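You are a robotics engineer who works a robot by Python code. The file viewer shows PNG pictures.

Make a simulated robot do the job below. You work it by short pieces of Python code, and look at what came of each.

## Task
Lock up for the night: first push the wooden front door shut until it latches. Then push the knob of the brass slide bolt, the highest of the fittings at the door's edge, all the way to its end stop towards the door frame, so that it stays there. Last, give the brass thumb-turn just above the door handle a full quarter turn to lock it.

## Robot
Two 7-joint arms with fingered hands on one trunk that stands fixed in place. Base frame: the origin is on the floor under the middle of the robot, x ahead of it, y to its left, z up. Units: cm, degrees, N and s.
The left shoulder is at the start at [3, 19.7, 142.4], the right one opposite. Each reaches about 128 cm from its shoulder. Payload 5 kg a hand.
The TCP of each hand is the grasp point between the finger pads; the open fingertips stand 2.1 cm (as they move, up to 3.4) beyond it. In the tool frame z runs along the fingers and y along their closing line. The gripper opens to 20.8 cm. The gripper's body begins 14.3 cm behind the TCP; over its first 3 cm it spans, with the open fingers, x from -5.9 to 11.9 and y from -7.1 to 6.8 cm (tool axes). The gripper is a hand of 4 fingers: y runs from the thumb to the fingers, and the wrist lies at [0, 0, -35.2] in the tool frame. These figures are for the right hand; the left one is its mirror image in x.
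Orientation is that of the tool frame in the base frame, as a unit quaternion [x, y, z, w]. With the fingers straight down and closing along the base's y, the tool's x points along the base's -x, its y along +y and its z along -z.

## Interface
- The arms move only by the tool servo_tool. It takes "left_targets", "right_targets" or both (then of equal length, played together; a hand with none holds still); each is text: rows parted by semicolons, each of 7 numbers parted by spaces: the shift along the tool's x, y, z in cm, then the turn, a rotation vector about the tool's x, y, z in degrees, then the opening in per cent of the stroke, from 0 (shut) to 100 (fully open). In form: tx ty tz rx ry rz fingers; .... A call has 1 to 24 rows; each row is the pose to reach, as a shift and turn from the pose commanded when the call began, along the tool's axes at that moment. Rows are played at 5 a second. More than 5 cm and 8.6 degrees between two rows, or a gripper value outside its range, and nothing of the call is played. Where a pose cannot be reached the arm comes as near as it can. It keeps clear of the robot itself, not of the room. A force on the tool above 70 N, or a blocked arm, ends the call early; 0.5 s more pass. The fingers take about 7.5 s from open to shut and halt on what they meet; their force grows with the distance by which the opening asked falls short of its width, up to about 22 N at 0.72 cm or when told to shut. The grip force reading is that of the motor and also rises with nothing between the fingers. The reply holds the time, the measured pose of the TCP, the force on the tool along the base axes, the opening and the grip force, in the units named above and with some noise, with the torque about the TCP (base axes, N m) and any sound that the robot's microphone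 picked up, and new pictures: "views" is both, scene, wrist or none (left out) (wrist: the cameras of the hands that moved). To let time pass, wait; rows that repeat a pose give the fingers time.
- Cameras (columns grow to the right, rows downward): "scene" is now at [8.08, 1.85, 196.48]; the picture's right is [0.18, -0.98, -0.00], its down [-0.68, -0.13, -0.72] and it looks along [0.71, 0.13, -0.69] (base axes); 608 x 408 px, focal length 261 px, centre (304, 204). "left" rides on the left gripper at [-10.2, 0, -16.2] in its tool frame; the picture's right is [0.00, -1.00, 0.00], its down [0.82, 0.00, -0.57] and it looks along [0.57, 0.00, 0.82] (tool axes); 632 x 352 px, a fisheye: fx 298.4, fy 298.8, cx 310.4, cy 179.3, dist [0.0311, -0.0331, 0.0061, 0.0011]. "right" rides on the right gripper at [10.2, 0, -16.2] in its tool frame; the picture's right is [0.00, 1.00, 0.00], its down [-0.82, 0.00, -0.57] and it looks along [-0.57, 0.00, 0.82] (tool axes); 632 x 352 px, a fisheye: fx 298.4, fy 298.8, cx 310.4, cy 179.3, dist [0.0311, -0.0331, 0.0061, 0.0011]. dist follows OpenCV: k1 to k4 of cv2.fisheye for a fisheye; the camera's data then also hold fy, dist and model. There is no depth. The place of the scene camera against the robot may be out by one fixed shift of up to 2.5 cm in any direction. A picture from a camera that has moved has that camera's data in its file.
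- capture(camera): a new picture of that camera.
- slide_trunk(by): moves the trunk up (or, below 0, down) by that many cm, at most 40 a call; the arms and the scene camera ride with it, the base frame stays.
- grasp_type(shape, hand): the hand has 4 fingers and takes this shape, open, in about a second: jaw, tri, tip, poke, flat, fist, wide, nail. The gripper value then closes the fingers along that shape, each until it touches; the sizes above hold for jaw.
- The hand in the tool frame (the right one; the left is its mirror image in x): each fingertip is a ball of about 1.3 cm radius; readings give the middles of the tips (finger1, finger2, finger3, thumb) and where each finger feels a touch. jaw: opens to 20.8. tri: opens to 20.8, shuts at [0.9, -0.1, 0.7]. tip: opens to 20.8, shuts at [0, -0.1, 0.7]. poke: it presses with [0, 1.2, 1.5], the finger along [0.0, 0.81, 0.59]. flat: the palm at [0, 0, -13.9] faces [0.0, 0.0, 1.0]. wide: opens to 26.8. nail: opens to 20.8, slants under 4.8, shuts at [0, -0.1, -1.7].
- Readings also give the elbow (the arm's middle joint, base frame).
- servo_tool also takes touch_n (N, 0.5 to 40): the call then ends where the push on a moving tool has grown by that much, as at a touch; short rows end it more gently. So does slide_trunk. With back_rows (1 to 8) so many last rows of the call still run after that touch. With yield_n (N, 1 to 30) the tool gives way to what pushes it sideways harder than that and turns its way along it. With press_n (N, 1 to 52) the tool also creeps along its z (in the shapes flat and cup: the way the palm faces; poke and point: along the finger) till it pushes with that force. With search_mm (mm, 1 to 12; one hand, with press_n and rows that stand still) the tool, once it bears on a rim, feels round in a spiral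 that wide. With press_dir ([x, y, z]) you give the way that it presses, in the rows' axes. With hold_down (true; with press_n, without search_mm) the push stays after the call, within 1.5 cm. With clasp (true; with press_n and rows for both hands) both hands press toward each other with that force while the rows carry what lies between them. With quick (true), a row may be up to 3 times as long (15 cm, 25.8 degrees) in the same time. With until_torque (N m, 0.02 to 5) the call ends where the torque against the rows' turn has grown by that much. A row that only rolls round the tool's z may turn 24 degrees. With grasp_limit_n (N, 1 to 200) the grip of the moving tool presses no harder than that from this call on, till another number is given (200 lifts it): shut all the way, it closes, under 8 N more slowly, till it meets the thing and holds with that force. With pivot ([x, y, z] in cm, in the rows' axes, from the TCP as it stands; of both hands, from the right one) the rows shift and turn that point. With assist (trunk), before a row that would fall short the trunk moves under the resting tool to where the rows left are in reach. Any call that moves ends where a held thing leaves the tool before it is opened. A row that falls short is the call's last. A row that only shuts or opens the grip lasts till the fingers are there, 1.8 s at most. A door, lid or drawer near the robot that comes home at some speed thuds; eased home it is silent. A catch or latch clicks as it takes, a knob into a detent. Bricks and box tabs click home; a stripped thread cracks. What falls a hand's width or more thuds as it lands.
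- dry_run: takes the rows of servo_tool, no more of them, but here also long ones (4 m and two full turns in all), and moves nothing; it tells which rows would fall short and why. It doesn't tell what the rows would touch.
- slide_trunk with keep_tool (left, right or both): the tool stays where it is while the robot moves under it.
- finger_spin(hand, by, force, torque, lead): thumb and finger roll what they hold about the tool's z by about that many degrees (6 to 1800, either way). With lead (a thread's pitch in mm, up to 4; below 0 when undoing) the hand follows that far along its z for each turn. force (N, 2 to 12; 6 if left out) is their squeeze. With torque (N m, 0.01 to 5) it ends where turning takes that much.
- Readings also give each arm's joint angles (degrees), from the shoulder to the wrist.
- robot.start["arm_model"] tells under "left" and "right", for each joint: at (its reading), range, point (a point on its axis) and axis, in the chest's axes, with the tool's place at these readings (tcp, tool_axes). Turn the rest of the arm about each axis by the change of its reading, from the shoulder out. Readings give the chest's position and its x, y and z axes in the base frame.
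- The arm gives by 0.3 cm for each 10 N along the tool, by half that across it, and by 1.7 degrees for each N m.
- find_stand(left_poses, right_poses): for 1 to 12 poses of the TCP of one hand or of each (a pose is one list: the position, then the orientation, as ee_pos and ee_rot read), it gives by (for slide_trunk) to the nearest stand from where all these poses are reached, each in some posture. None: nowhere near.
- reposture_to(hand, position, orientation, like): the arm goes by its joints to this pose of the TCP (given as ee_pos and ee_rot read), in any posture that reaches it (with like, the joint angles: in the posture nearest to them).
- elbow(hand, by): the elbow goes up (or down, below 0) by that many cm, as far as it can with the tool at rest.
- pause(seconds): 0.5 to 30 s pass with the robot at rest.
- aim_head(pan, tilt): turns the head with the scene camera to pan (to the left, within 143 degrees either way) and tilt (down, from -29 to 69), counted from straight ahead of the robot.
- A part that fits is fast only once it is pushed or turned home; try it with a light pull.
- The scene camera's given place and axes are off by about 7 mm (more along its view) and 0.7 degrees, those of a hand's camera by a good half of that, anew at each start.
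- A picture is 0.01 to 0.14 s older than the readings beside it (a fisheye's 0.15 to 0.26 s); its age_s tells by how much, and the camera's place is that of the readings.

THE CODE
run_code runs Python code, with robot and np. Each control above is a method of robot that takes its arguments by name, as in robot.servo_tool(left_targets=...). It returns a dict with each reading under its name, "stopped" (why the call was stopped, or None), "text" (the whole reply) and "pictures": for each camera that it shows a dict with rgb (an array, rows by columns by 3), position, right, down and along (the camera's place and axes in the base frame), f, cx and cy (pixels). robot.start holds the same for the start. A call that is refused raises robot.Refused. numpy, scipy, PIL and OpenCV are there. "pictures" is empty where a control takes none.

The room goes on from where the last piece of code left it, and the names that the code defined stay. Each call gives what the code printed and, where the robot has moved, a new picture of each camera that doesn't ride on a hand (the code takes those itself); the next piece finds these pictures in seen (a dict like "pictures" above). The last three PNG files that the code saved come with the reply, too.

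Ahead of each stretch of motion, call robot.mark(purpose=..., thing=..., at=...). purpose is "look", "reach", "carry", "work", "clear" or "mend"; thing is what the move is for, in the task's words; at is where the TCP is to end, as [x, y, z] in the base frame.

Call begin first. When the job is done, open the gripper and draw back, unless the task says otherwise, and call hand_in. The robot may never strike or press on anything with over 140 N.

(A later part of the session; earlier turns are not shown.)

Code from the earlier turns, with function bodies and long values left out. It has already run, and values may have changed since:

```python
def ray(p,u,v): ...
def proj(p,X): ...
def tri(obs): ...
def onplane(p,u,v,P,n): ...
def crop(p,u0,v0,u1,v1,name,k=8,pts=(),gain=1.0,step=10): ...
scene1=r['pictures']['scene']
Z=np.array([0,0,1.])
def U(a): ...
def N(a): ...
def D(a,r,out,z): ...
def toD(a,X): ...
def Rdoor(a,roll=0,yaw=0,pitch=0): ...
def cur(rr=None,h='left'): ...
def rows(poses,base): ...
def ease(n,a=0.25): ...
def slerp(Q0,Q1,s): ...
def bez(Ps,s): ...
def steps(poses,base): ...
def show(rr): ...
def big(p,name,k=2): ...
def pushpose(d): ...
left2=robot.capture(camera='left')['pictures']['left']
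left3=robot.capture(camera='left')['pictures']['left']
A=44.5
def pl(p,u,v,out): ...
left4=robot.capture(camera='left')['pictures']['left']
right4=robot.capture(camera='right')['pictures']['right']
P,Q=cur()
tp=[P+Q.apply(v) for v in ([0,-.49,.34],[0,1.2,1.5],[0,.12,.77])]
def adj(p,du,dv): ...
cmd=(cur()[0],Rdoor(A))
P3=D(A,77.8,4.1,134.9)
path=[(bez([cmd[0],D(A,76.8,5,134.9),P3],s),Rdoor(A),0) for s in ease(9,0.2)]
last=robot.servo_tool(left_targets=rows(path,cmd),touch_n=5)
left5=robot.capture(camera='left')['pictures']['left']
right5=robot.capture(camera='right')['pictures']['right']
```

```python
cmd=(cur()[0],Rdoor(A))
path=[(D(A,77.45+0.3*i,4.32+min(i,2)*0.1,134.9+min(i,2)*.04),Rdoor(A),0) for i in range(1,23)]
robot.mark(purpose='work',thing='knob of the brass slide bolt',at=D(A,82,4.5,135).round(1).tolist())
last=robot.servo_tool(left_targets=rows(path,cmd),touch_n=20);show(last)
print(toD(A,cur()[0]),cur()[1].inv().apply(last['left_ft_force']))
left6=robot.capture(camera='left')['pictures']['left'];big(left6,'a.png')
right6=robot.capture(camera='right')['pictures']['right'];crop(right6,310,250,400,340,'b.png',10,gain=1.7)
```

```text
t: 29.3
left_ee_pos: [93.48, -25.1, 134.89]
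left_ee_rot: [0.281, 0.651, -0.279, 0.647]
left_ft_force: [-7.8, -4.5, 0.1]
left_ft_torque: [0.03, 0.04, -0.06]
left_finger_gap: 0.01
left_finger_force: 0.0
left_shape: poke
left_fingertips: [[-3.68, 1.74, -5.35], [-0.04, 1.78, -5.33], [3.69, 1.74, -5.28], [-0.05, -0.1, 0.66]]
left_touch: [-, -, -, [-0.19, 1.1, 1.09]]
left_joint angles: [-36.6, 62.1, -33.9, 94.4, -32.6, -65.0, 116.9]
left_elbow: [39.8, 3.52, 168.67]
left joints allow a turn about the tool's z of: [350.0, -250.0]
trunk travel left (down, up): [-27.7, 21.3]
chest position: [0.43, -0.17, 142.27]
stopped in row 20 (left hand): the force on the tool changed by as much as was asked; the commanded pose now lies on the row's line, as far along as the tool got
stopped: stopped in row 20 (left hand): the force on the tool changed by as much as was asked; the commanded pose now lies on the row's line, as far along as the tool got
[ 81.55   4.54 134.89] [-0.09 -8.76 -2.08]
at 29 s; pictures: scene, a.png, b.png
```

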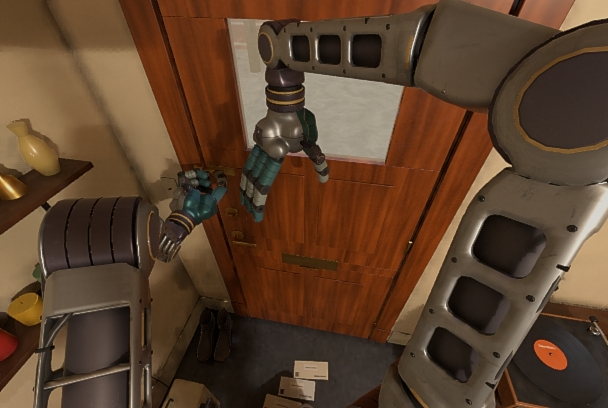

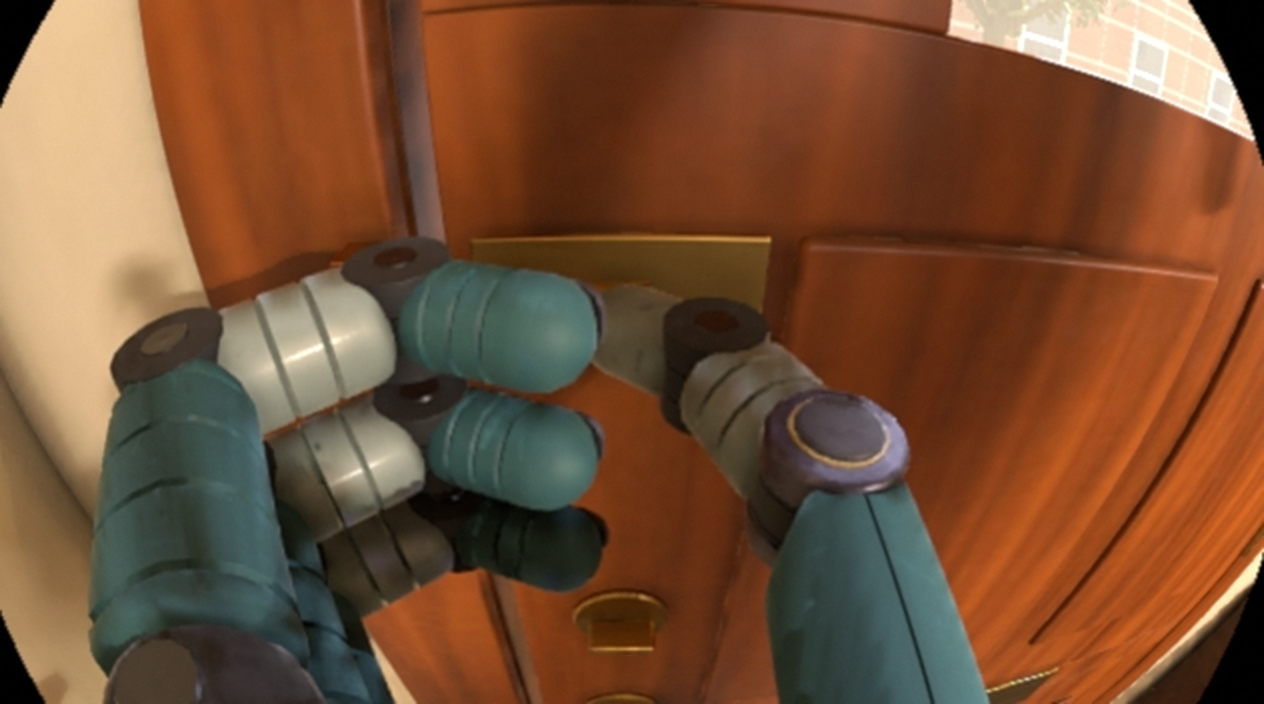

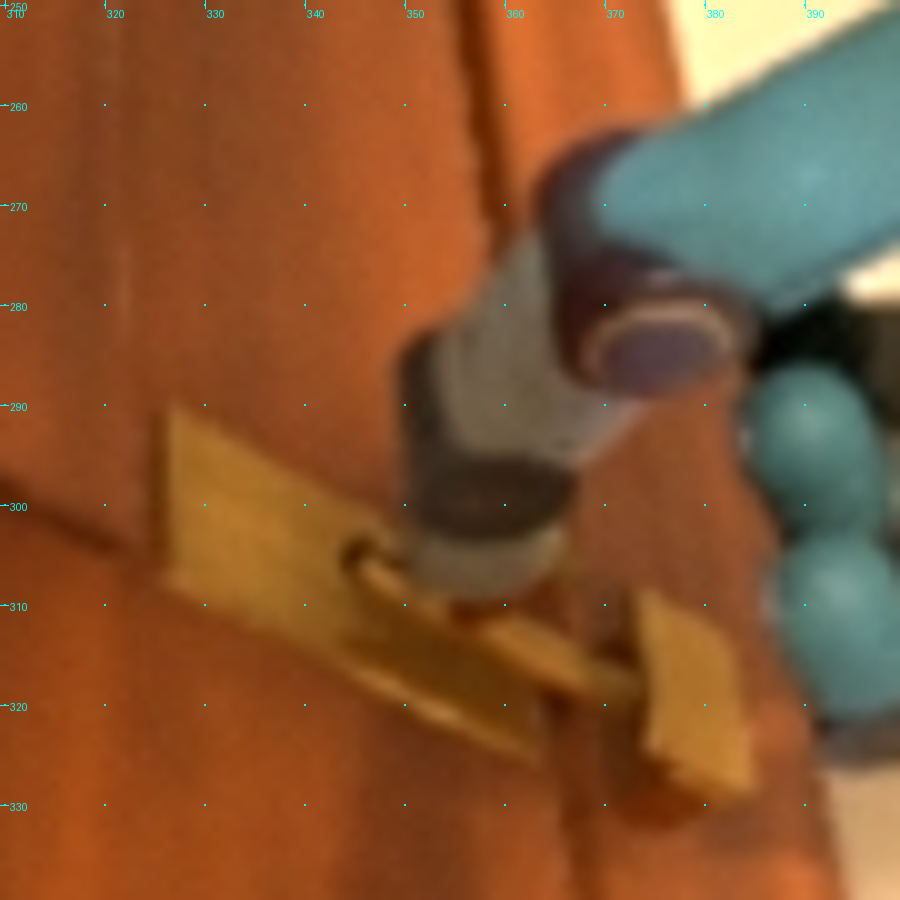

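```python
def avg(c,n=8):
    ps=[robot.capture(camera=c)['pictures'][c] for i in range(n)]
    q=dict(ps[-1]);q['rgb']=np.mean([p['rgb'].astype(float) for p in ps],0).round().astype(np.uint8);return q
right6=avg('right');scene6=avg('scene');left6=avg('left')
crop(right6,320,285,392,338,'a.png',16,gain=2.0)
crop(scene6,185,155,245,190,'b.png',18,gain=2.2)
crop(left5,100,105,200,175,'c.png',11,gain=1.6)
print(pl(right6,345.3,305.5,1.5),pl(right5,334.3,299.5,1.5),pl(right5,364.5,315,1.5),pl(right6,373.5,319,1.5))
```

```text
[ 80.57   1.5  135.55] [ 77.29   1.5  135.77] [ 86.42   1.5  135.66] [ 89.85   1.5  135.25]
at 29 s; pictures: a.png, b.png, c.png
```

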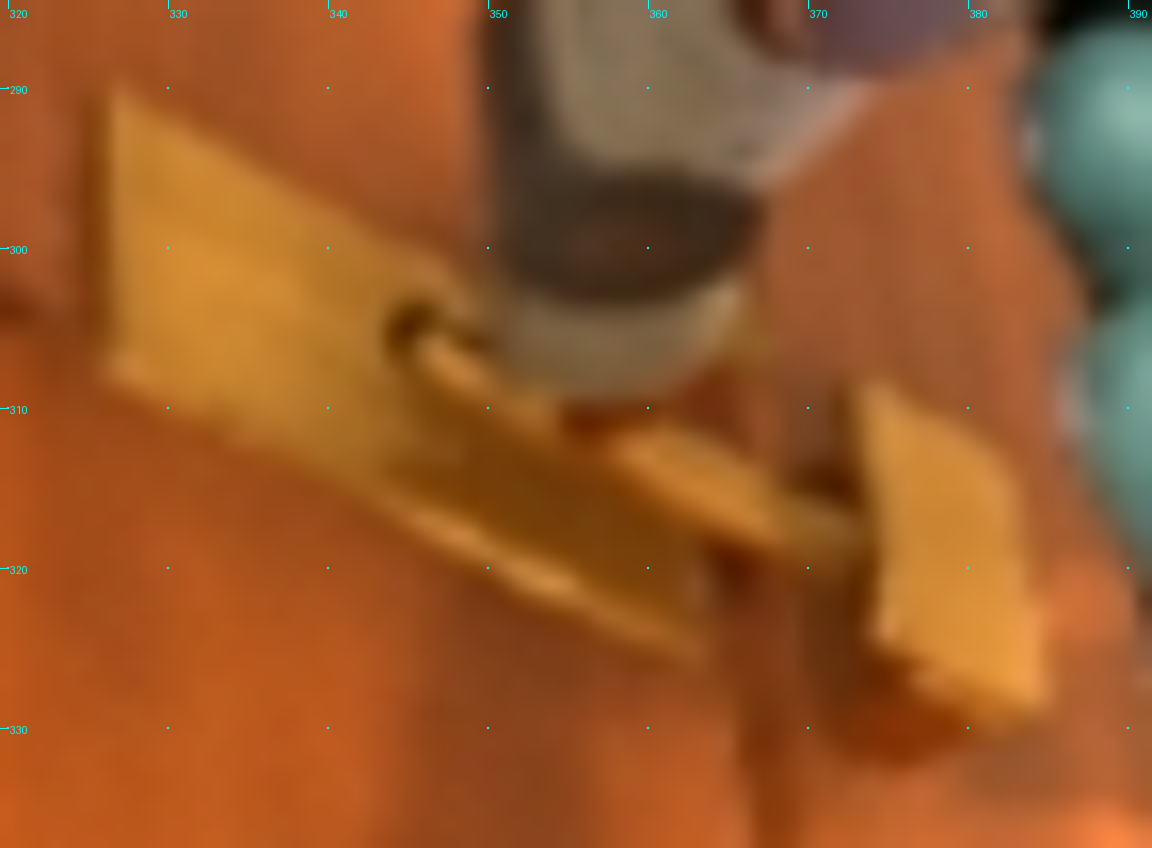

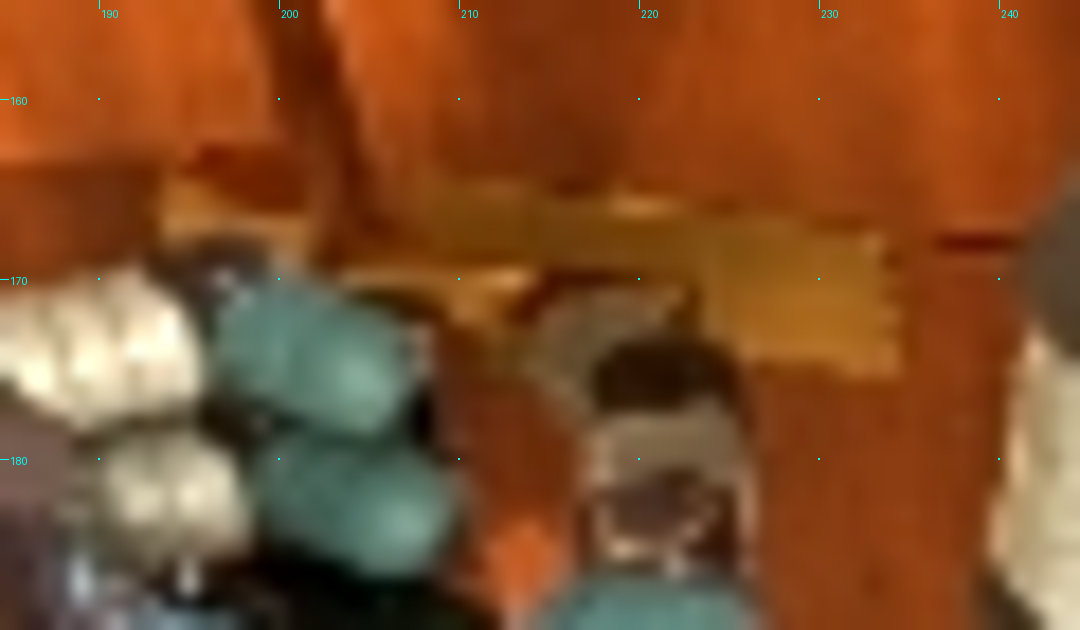

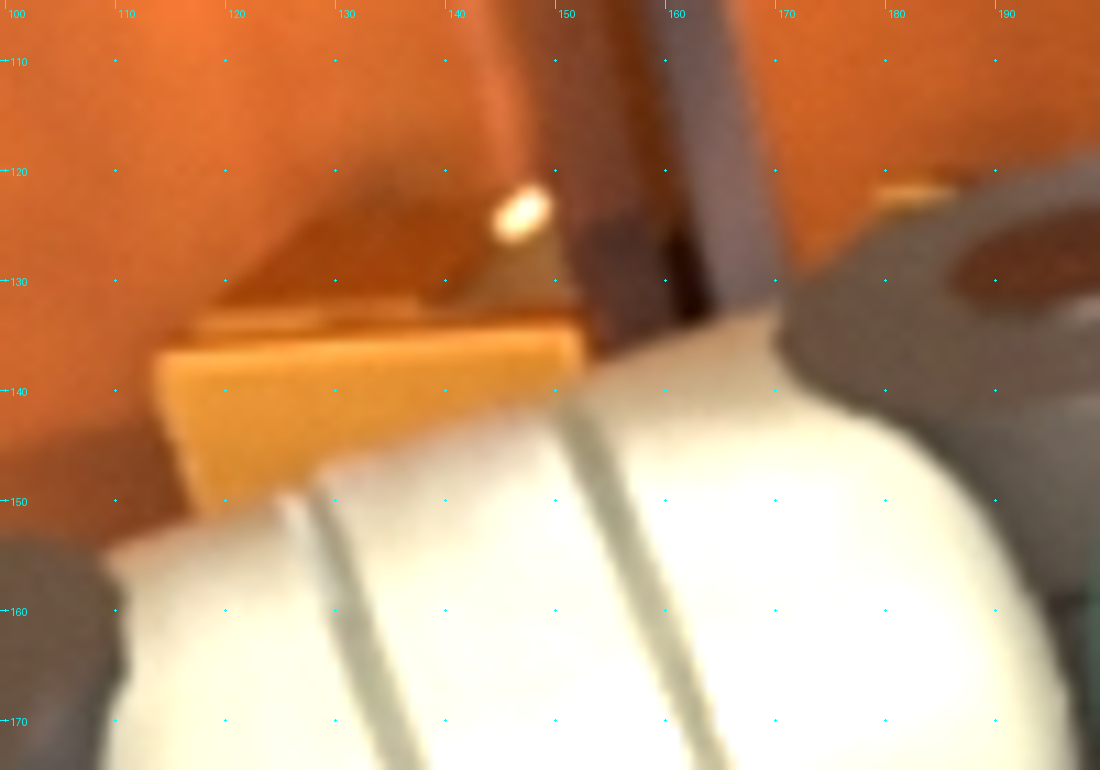

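```python
cmd=(D(A,81.9,4.52,134.98),Rdoor(A))
path=[(D(A,81.9+0.3*i,4.52-min(i,3)*0.05,134.98+min(i,2)*.04),Rdoor(A),0) for i in range(1,13)]
robot.mark(purpose='work',thing='knob of the brass slide bolt',at=D(A,82,4.5,135).round(1).tolist())
last=robot.servo_tool(left_targets=rows(path,cmd),touch_n=24);show(last)
print(toD(A,cur()[0]),cur()[1].inv().apply(last['left_ft_force']))
right7=avg('right');left7=avg('left',3)
crop(right7,320,285,392,338,'a.png',16,gain=2.0)
crop(left7,270,280,350,352,'b.png',12,gain=1.6)
```

```text
t: 31.4
left_ee_pos: [93.46, -25.26, 134.88]
left_ee_rot: [0.287, 0.649, -0.283, 0.645]
left_ft_force: [-16.8, -10.7, -0.3]
left_ft_torque: [0.04, -0.04, -0.09]
left_finger_gap: 0.01
left_finger_force: 0.1
left_shape: poke
left_fingertips: [[-3.68, 1.74, -5.35], [-0.04, 1.78, -5.33], [3.69, 1.74, -5.28], [-0.02, 0.14, 0.66]]
left_touch: [-, -, -, [-0.12, 1.37, 0.86]]
left_joint angles: [-35.7, 62.0, -33.0, 93.6, -34.2, -64.9, 117.1]
left_elbow: [40.37, 3.96, 168.86]
left joints allow a turn about the tool's z of: [350.0, -250.0]
trunk travel left (down, up): [-27.7, 21.3]
chest position: [0.4, -0.38, 142.32]
stopped in row 8 (left hand): the force on the tool changed by as much as was asked; the commanded pose now lies on the row's line, as far along as the tool got
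stopped: stopped in row 8 (left hand): the force on the tool changed by as much as was asked; the commanded pose now lies on the row's line, as far along as the tool got
[ 81.42   4.44 134.88] [  0.27 -19.62  -3.44]
at 31 s; pictures: scene, a.png, b.png
```

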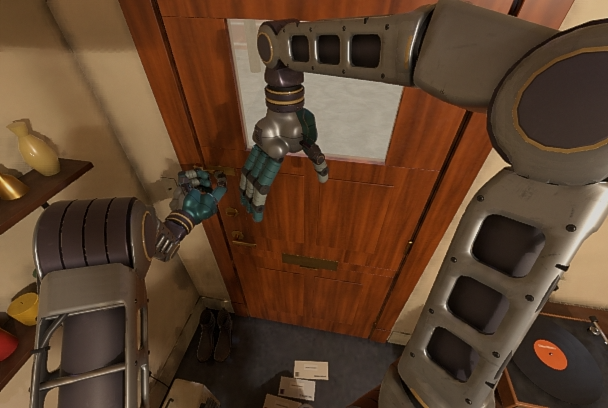

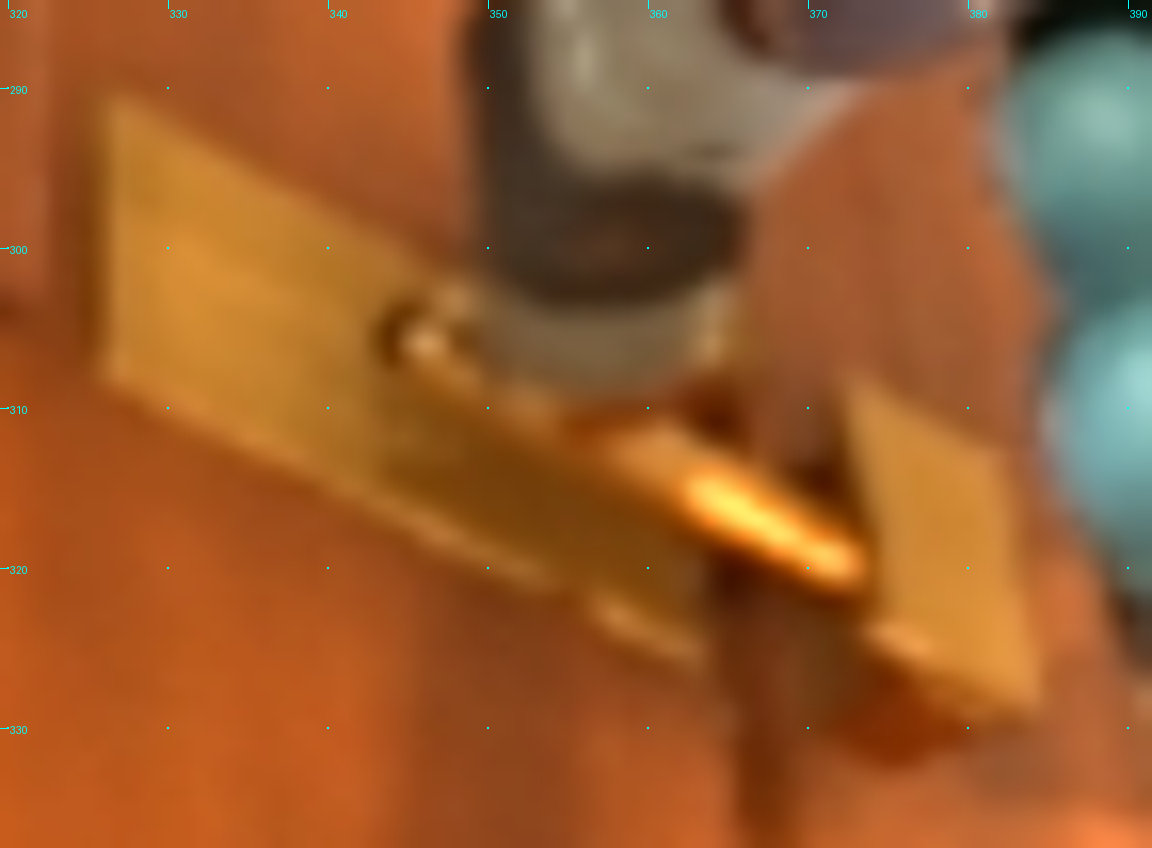

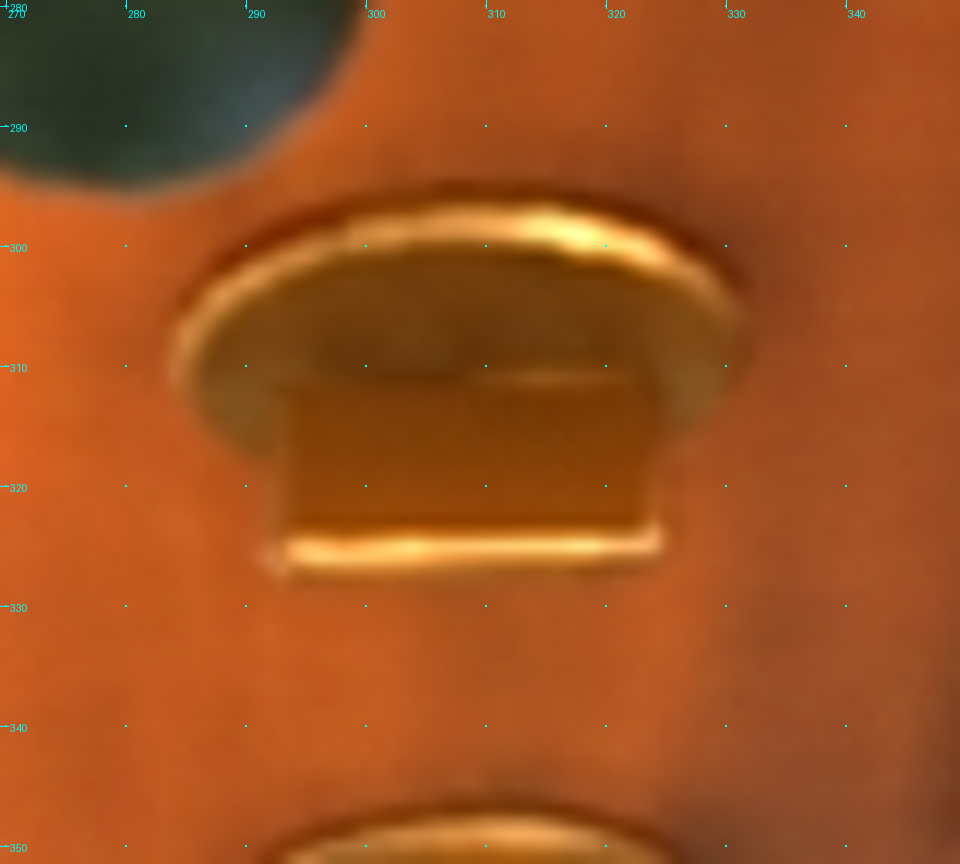

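```python
cmd=(D(A,82.2,4.4,135.05),Rdoor(A))
P4=D(A,81.8,10,132);Q4=Rdoor(A)
path=[(bez([cmd[0],D(A,79.5,4.6,135.05),D(A,80.5,9,135),P4],s),Q4,0) for s in ease(7)]
robot.mark(purpose='clear',thing='knob of the brass slide bolt',at=P4.round(1).tolist())
last=robot.servo_tool(left_targets=rows(path,cmd));show(last)
if not last['stopped']:
    robot.mark(purpose='reach',thing='brass thumb-turn',at=D(A,81.9,3.5,112).round(1).tolist())
    last=robot.grasp_type(shape='tip',hand='left');show(last)
print(toD(A,cur()[0]),(Rdoor(A).inv()*cur()[1]).as_rotvec(degrees=True))
left8=avg('left',4);big(left8,'a.png')
right8=avg('right',4);crop(right8,310,200,430,345,'b.png',7,gain=1.5)
```

```text
t: 33.3
left_ee_pos: [90.15, -20.65, 131.93]
left_ee_rot: [0.279, 0.653, -0.275, 0.648]
left_ft_force: [-0.1, -0.4, 1.0]
left_ft_torque: [-0.03, 0.0, 0.01]
left_finger_gap: 0.01
left_finger_force: 0.0
left_shape: poke
left_fingertips: [[-3.68, 1.74, -5.35], [-0.04, 1.78, -5.33], [3.69, 1.74, -5.28], [0.0, 0.15, 0.48]]
left_joint angles: [-35.0, 61.1, -34.0, 101.9, -32.7, -71.4, 112.9]
left_elbow: [39.95, 4.98, 169.21]
left joints allow a turn about the tool's z of: [350.0, -250.0]
trunk travel left (down, up): [-27.7, 21.3]
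chest position: [0.55, -0.27, 142.39]
stopped: None
t: 34.2
left_ee_pos: [90.13, -20.64, 131.97]
left_ee_rot: [0.279, 0.653, -0.274, 0.648]
left_ft_force: [0.0, 0.4, 0.5]
left_ft_torque: [-0.02, 0.02, 0.0]
left_finger_gap: 20.62
left_finger_force: 0.0
left_shape: tip
left_fingertips: [[-3.67, 16.16, -1.76], [-0.06, 11.4, 0.91], [3.68, 16.1, -1.64], [0.02, -10.82, 0.98]]
left_joint angles: [-34.9, 61.0, -34.0, 101.9, -32.7, -71.3, 112.9]
left_elbow: [39.95, 4.98, 169.21]
trunk travel left (down, up): [-27.7, 21.3]
chest position: [0.54, -0.27, 142.39]
stopped: None
[ 82.29  10.07 131.97] [0.56 0.53 0.22]
at 34 s; pictures: scene, a.png, b.png
```

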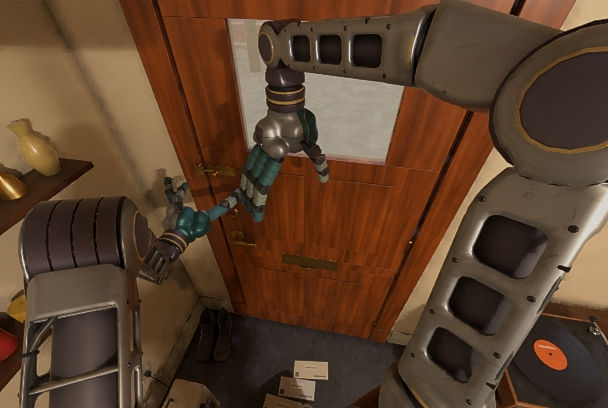

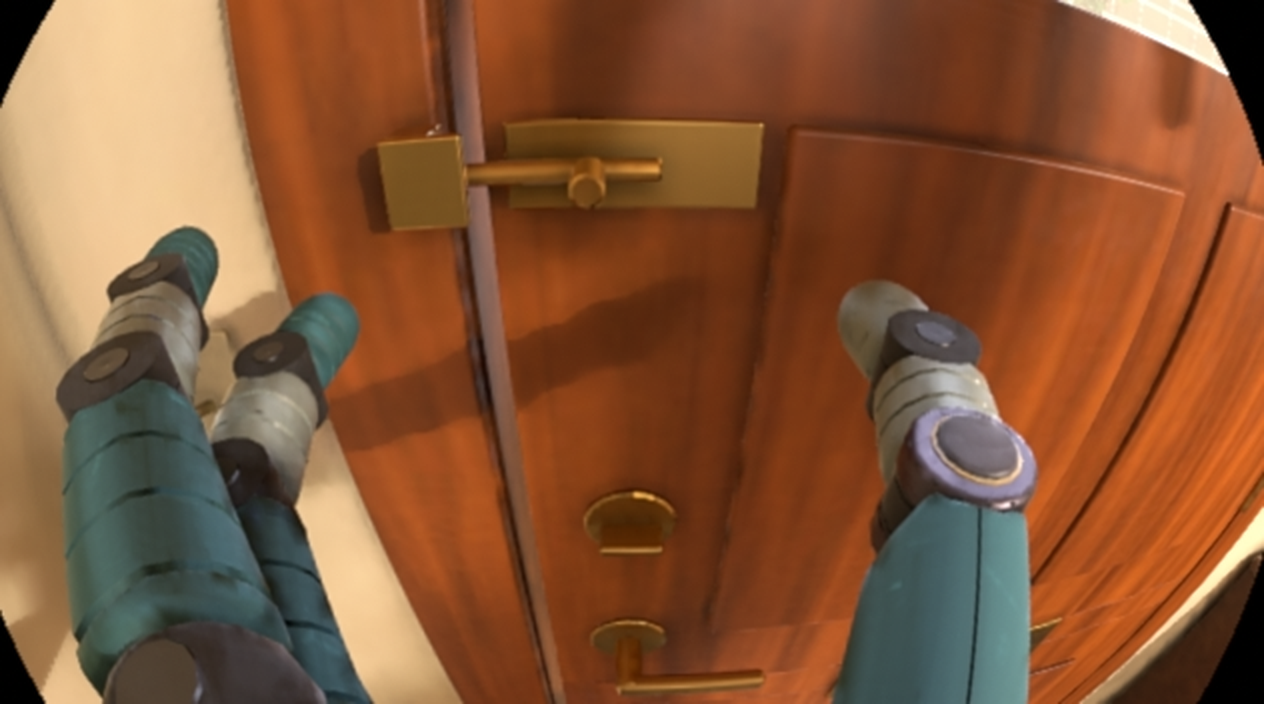

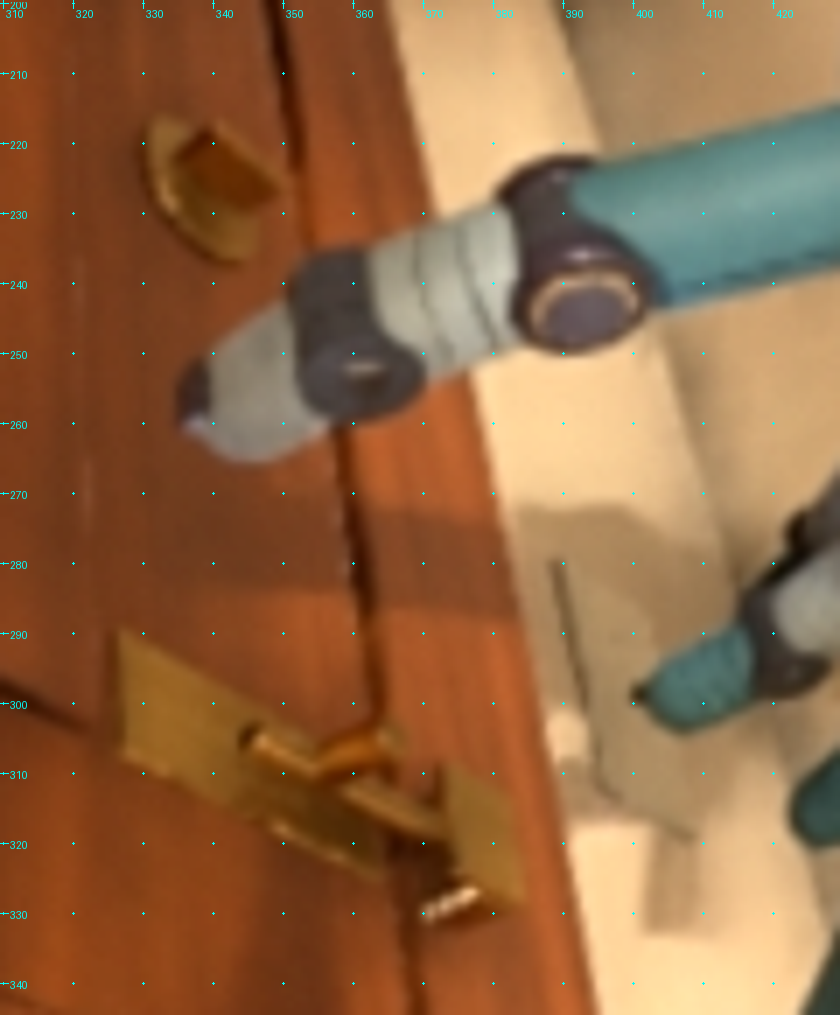

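```python
crop(left8,180,50,340,125,'a.png',8,gain=1.5)
crop(left8,285,235,350,290,'b.png',14,gain=1.5)
for out in (0.5,0.9,1.3):
    print(out,'rose',pl(left8,291.5,261,out),pl(left8,338,260.5,out),pl(left7,283.5,310,out),pl(left7,332,308.5,out),'blade base',pl(left7,293,311.5,out),pl(left7,324,311,out))
print('rod',pl(left8,330.5,84.5,1.5),pl(left8,233,87,1.5),pl(left8,293,95,4.1))
for n,o in {'turn_r':[(left4,284.5,289),(left7,324.5,324.5),(left8,331,274.5)],'turn_l':[(left4,256.5,288),(left7,292,325.7),(left8,299.5,275)],
 'keeper_tr':[(left4,171.3,109.3),(left5,152.5,134),(left8,230,68)],'keeper_br':[(left3,129,36.5),(left8,233.5,113)],'plate_br':[(left3,347,14.5),(left8,378,104)],'plate_bl':[(left3,165,26.5),(left8,255,103.5)]}.items():
    X,e=tri(o);print(n,toD(A,X),e)
```

```text
0.5 rose [ 84.82   0.5  110.49] [ 78.52   0.5  110.49] [ 84.94   0.5  110.36] [ 78.59   0.5  110.41] blade base [ 83.71   0.5  109.93] [ 79.62   0.5  109.83]
0.9 rose [ 84.79   0.9  110.98] [ 78.58   0.9  110.99] [ 84.88   0.9  111.06] [ 78.66   0.9  111.11] blade base [ 83.68   0.9  110.63] [ 79.67   0.9  110.54]
1.3 rose [ 84.75   1.3  111.48] [ 78.64   1.3  111.48] [ 84.83   1.3  111.75] [ 78.73   1.3  111.81] blade base [ 83.65   1.3  111.34] [ 79.72   1.3  111.25]
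rod [ 80.58   1.5  134.63] [ 89.01   1.5  134.59] [ 83.67   4.1  134.58]
turn_r [ 79.8    3.55 111.8 ] [0.21, 0.02, 0.22]
turn_l [ 83.72   3.32 111.4 ] [0.24, 0.08, 0.18]
keeper_tr [ 88.74   2.91 136.73] [0.11, 0.05, 0.07]
keeper_br [ 88.71   3.32 132.92] [0.06, 0.06]
plate_br [ 76.44   2.17 133.16] [0.01, 0.01]
plate_bl [ 87.15   1.53 133.01] [0.04, 0.04]
at 34 s; pictures: a.png, b.png
```

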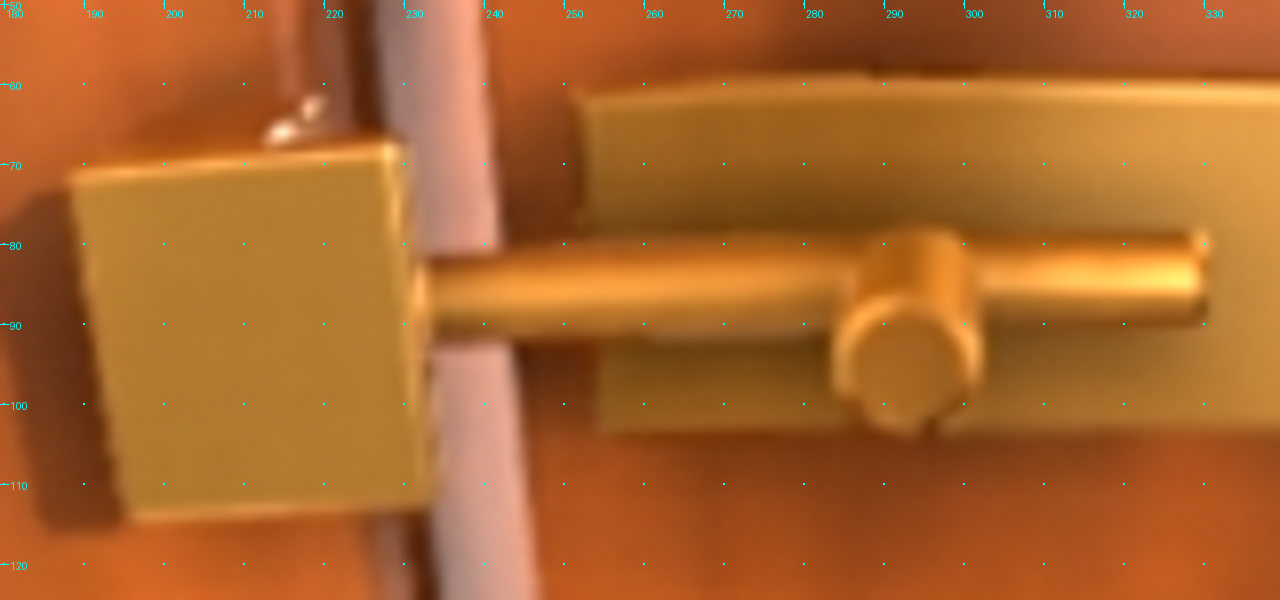

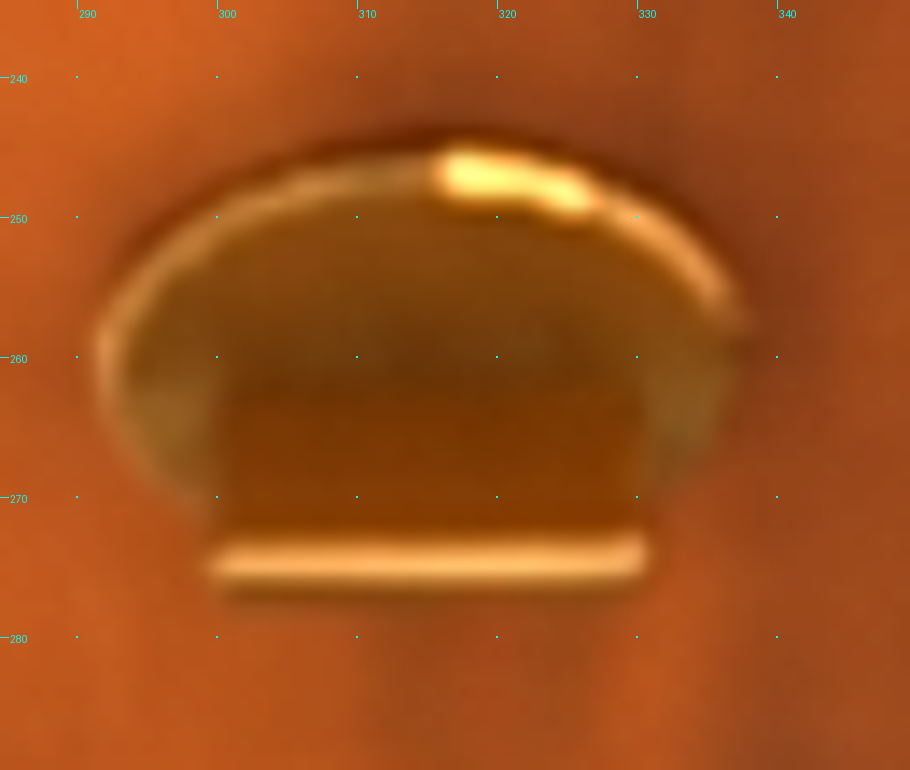

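```python
crop(left2,140,0,360,40,'a.png',6,gain=1.5)
crop(scene1,180,192,228,218,'b.png',24,gain=2)
crop(right5,320,285,392,338,'c.png',16,gain=2.0)
a=toD(59.4,onplane(scene1,189.3,207.5,D(59.4,0,1.2,0),N(59.4)));b=toD(59.4,onplane(scene1,217.3,206.5,D(59.4,0,1.2,0),N(59.4)));print(a,b)
a=toD(59.4,onplane(scene1,187.5,205.5,D(59.4,0,.3,0),N(59.4)));b=toD(59.4,onplane(scene1,221,204,D(59.4,0,.3,0),N(59.4)));print(a,b)
cmd=cur()
P5=D(A,81.7,8.5,111.2);Q5=Rdoor(A,90)
e=ease(16)
path=[(bez([cmd[0],D(A,81.8,12,114),P5],s),slerp(cmd[1],Q5,s),15) for s in e]
print(steps(path,cmd));print(robot.dry_run(left_targets=rows(path,cmd))['text'])
```

```text
[ 85.26   1.2  137.09] [ 76.07   1.2  136.92]
[ 86.04   0.3  137.23] [ 74.93   0.3  137.16]
(np.float64(2.47), np.float64(7.48))
every row is in reach
left fingertips at the last pose, as now bent (base frame): [[86.9, -23.6, 127.3], [91.4, -22.9, 122.6], [92.2, -18.4, 127.3], [91.4, -23.1, 100.3]]
at 34 s; pictures: scene, a.png, b.png, c.png
```

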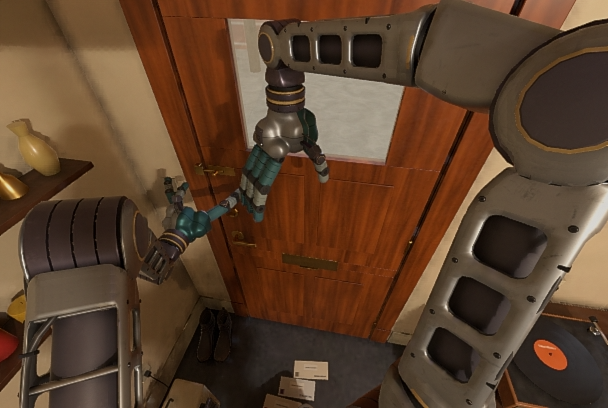

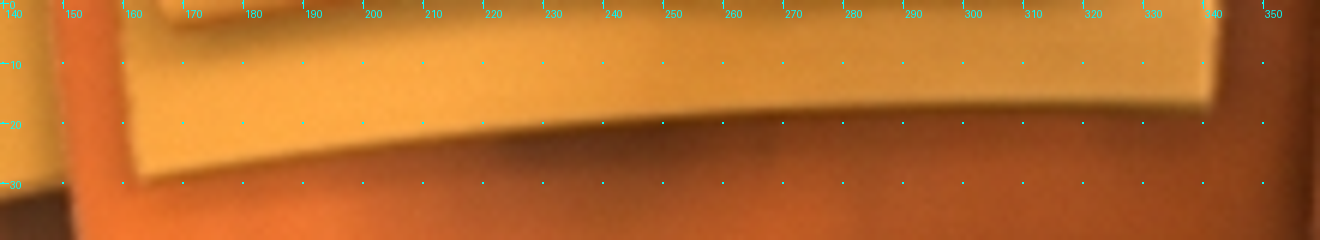

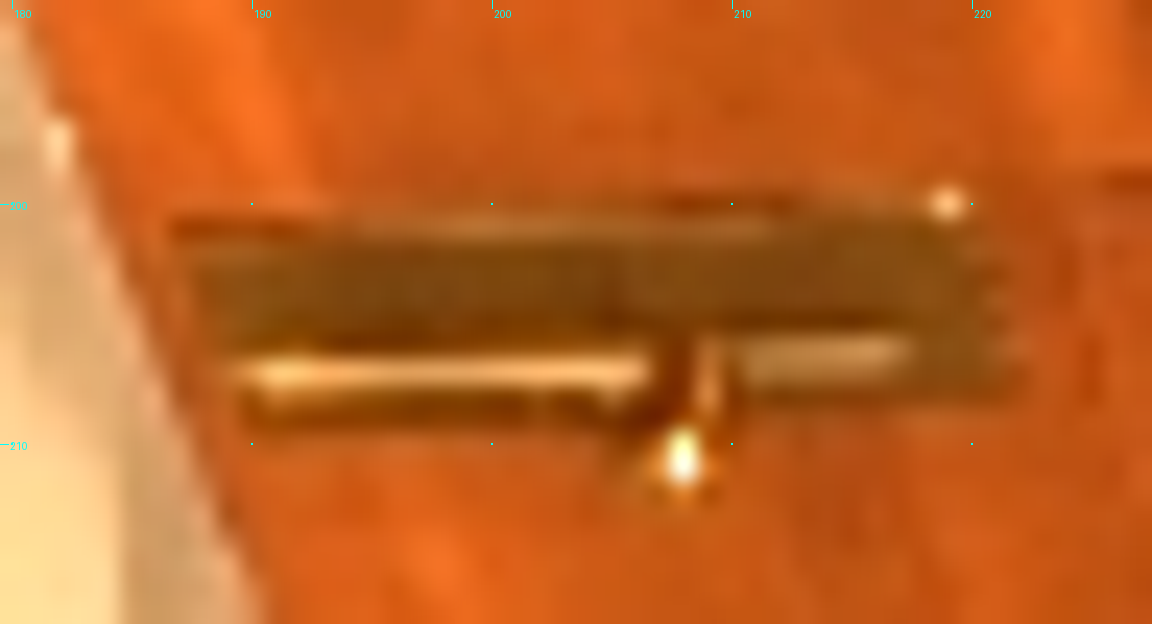

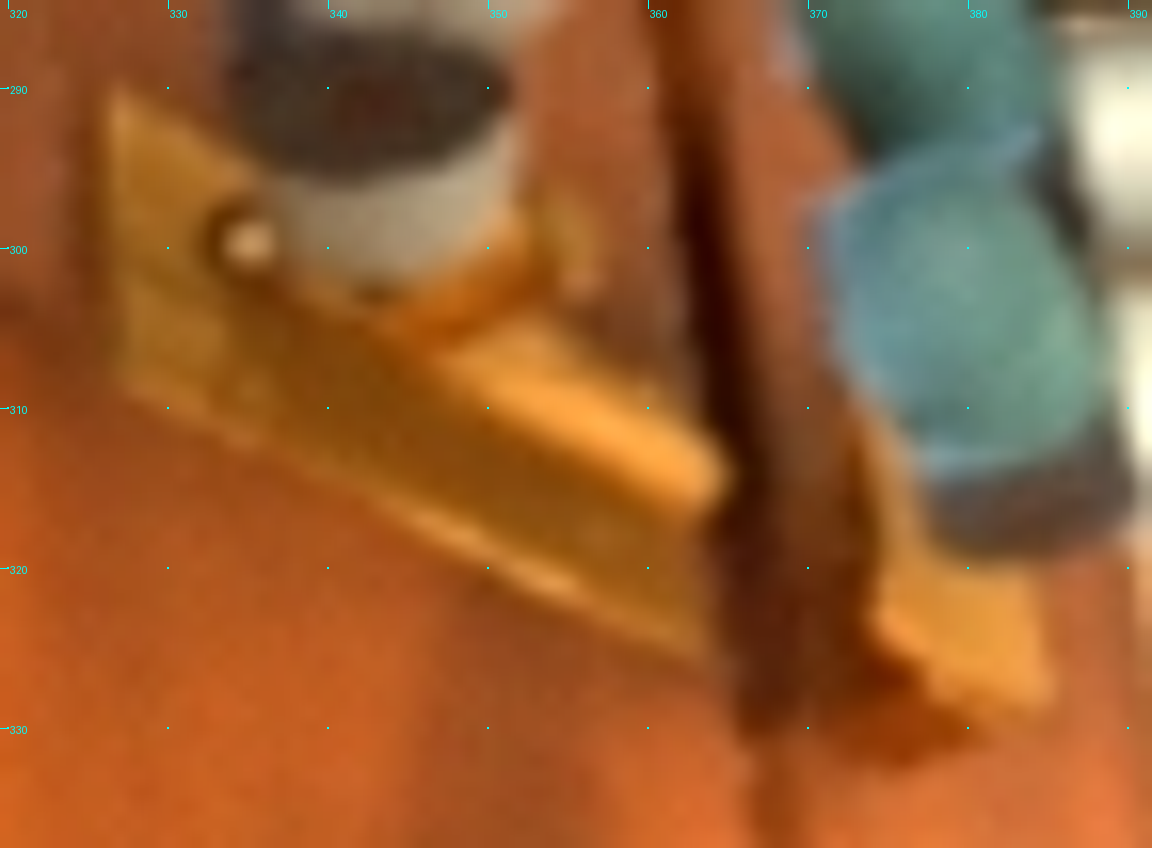

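```python
from scipy.optimize import least_squares
# left2: door slightly ajar
for a in (45.5,46,46.5):
  for out in (0.6,):
    f=lambda u,v,o: toD(a,onplane(left2,u,v,D(a,0,o,0),N(a)))
    print(a,'bl',f(162.5,29.7,out),'br',f(341.3,17,out),'ledge',f(159.7,0,out),'rodtip',f(166.3,1,out+.6),f(166.3,1,out+1.0))
for out in (0.3,0.7,1.1,1.5):
    print(out,'L8 plate',pl(left8,251.5,61.5,out),pl(left8,254.5,104,out),pl(left8,381.5,61.5,out),pl(left8,378,104,out),'rod',pl(left8,330.3,84.5,out+.7),pl(left8,231.5,87,out+.7))
print([pl(left8,229.7,67.5,o) for o in (1.5,2,2.5,3)])
print([pl(left8,234,112.8,o) for o in (1.5,2,2.5,3)])
print([pl(left8,188,71,o) for o in (1.5,2,2.5,3)])
left8=avg('left',16)
crop(left8,212,65,262,110,'a.png',22,gain=1.3)
crop(left3,100,0,200,50,'b.png',12,gain=1.3)
right8=avg('right',16);crop(right8,345,295,392,338,'c.png',22,gain=2.2)
```

```text
45.5 bl [ 88.84   0.6  132.66] br [ 76.18   0.6  132.83] ledge [ 88.8    0.6  134.91] rodtip [ 87.97   1.2  134.73] [ 87.77   1.6  134.72]
46 bl [ 88.43   0.6  132.72] br [ 76.24   0.6  132.88] ledge [ 88.4    0.6  134.89] rodtip [ 87.6    1.2  134.71] [ 87.4    1.6  134.71]
46.5 bl [ 88.04   0.6  132.79] br [ 76.3    0.6  132.92] ledge [ 88.01   0.6  134.87] rodtip [ 87.23   1.2  134.7 ] [ 87.04   1.6  134.69]
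0.3 L8 plate [ 87.42   0.3  136.51] [ 87.46   0.3  132.46] [ 76.01   0.3  136.55] [ 75.95   0.3  132.46] rod [ 80.55   1.   134.47] [ 89.28   1.   134.44]
0.7 L8 plate [ 87.35   0.7  136.6 ] [ 87.38   0.7  132.61] [ 76.11   0.7  136.64] [ 76.06   0.7  132.61] rod [ 80.59   1.4  134.59] [ 89.17   1.4  134.56]
1.1 L8 plate [ 87.27   1.1  136.69] [ 87.31   1.1  132.76] [ 76.22   1.1  136.72] [ 76.16   1.1  132.76] rod [ 80.62   1.8  134.72] [ 89.07   1.8  134.69]
1.5 L8 plate [ 87.2    1.5  136.78] [ 87.23   1.5  132.91] [ 76.32   1.5  136.81] [ 76.26   1.5  132.91] rod [ 80.65   2.2  134.84] [ 88.96   2.2  134.81]
[array([ 89.12,   1.5 , 136.36]), array([ 88.99,   2.  , 136.48]), array([ 88.86,   2.5 , 136.6 ]), array([ 88.72,   3.  , 136.72])]
[array([ 89.2 ,   1.5 , 132.14]), array([ 89.06,   2.  , 132.34]), array([ 88.93,   2.5 , 132.55]), array([ 88.79,   3.  , 132.75])]
[array([ 92.96,   1.5 , 136.36]), array([ 92.75,   2.  , 136.48]), array([ 92.54,   2.5 , 136.6 ]), array([ 92.33,   3.  , 136.72])]
at 34 s; pictures: a.png, b.png, c.png
```

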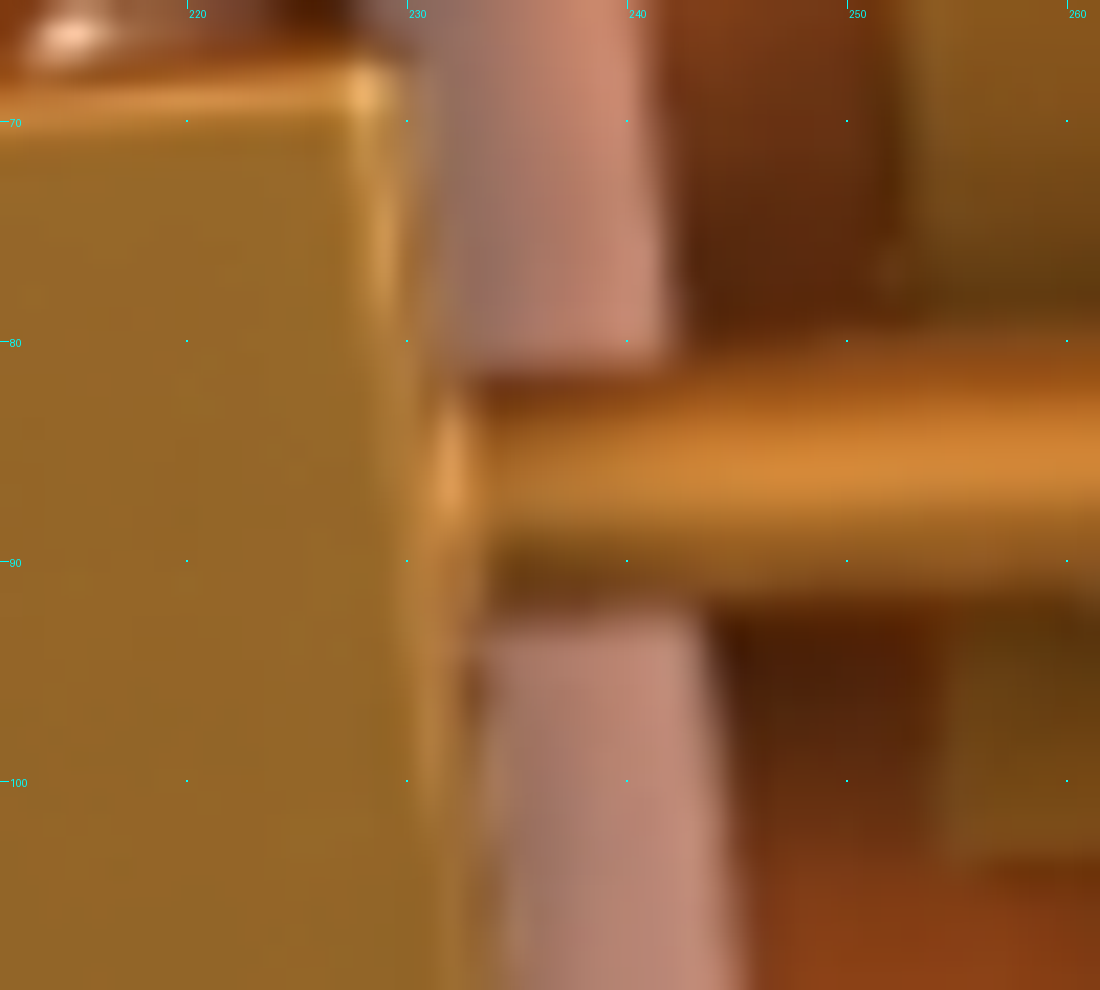

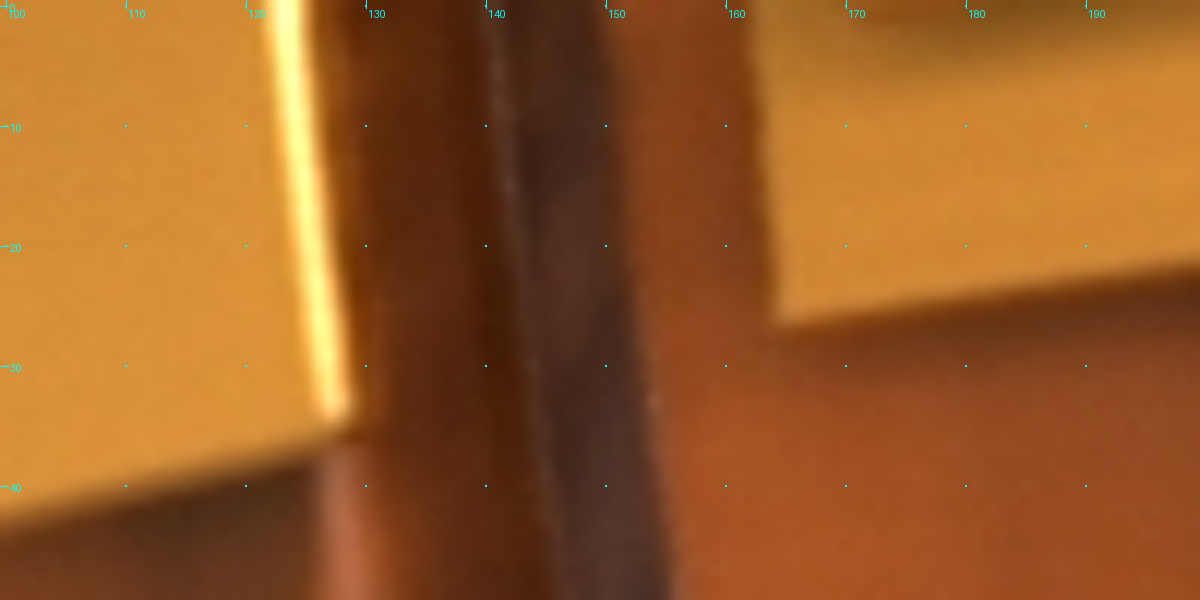

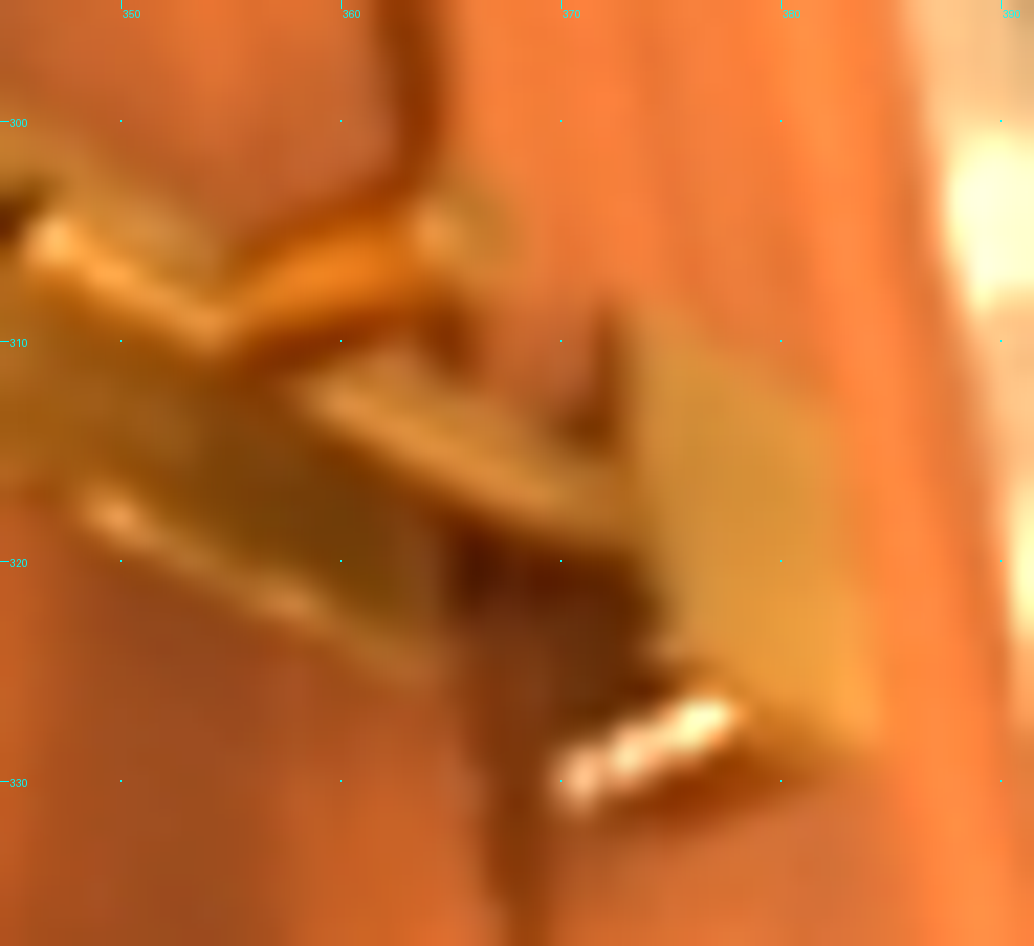

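```python
cmd=cur()
P5=D(A,81.7,8.5,111.1);Q5=Rdoor(A,90)
e=ease(22)
path=[(bez([cmd[0],D(A,81.8,11.5,113),P5],s),slerp(cmd[1],Q5,s),15) for s in e]
robot.mark(purpose='reach',thing='brass thumb-turn',at=D(A,81.7,4,111.1).round(1).tolist())
last=robot.servo_tool(left_targets=rows(path,cmd));show(last)
print(toD(A,cur()[0]),(Q5.inv()*cur()[1]).as_rotvec(degrees=True))
```

```text
t: 39.0
left_ee_pos: [90.66, -22.34, 111.04]
left_ee_rot: [0.654, 0.27, 0.266, 0.655]
left_ft_force: [0.7, 0.5, -0.4]
left_ft_torque: [0.02, 0.02, 0.03]
left_finger_gap: 3.17
left_finger_force: 0.1
left_shape: tip
left_fingertips: [[-3.6, 16.44, -2.01], [0.02, 2.78, 0.78], [3.62, 16.41, -1.95], [-0.03, -3.11, 0.59]]
left_joint angles: [-42.2, 95.9, -52.4, 88.9, -7.3, -85.2, 38.3]
left_elbow: [40.32, -10.29, 145.37]
left joints allow a turn about the tool's z of: [230.0, -280.0]
trunk travel left (down, up): [-27.7, 21.3]
chest position: [0.57, -0.22, 142.15]
stopped: None
[ 81.47   8.49 111.04] [ 0.05  0.04 -0.33]
at 39 s; pictures: scene
```

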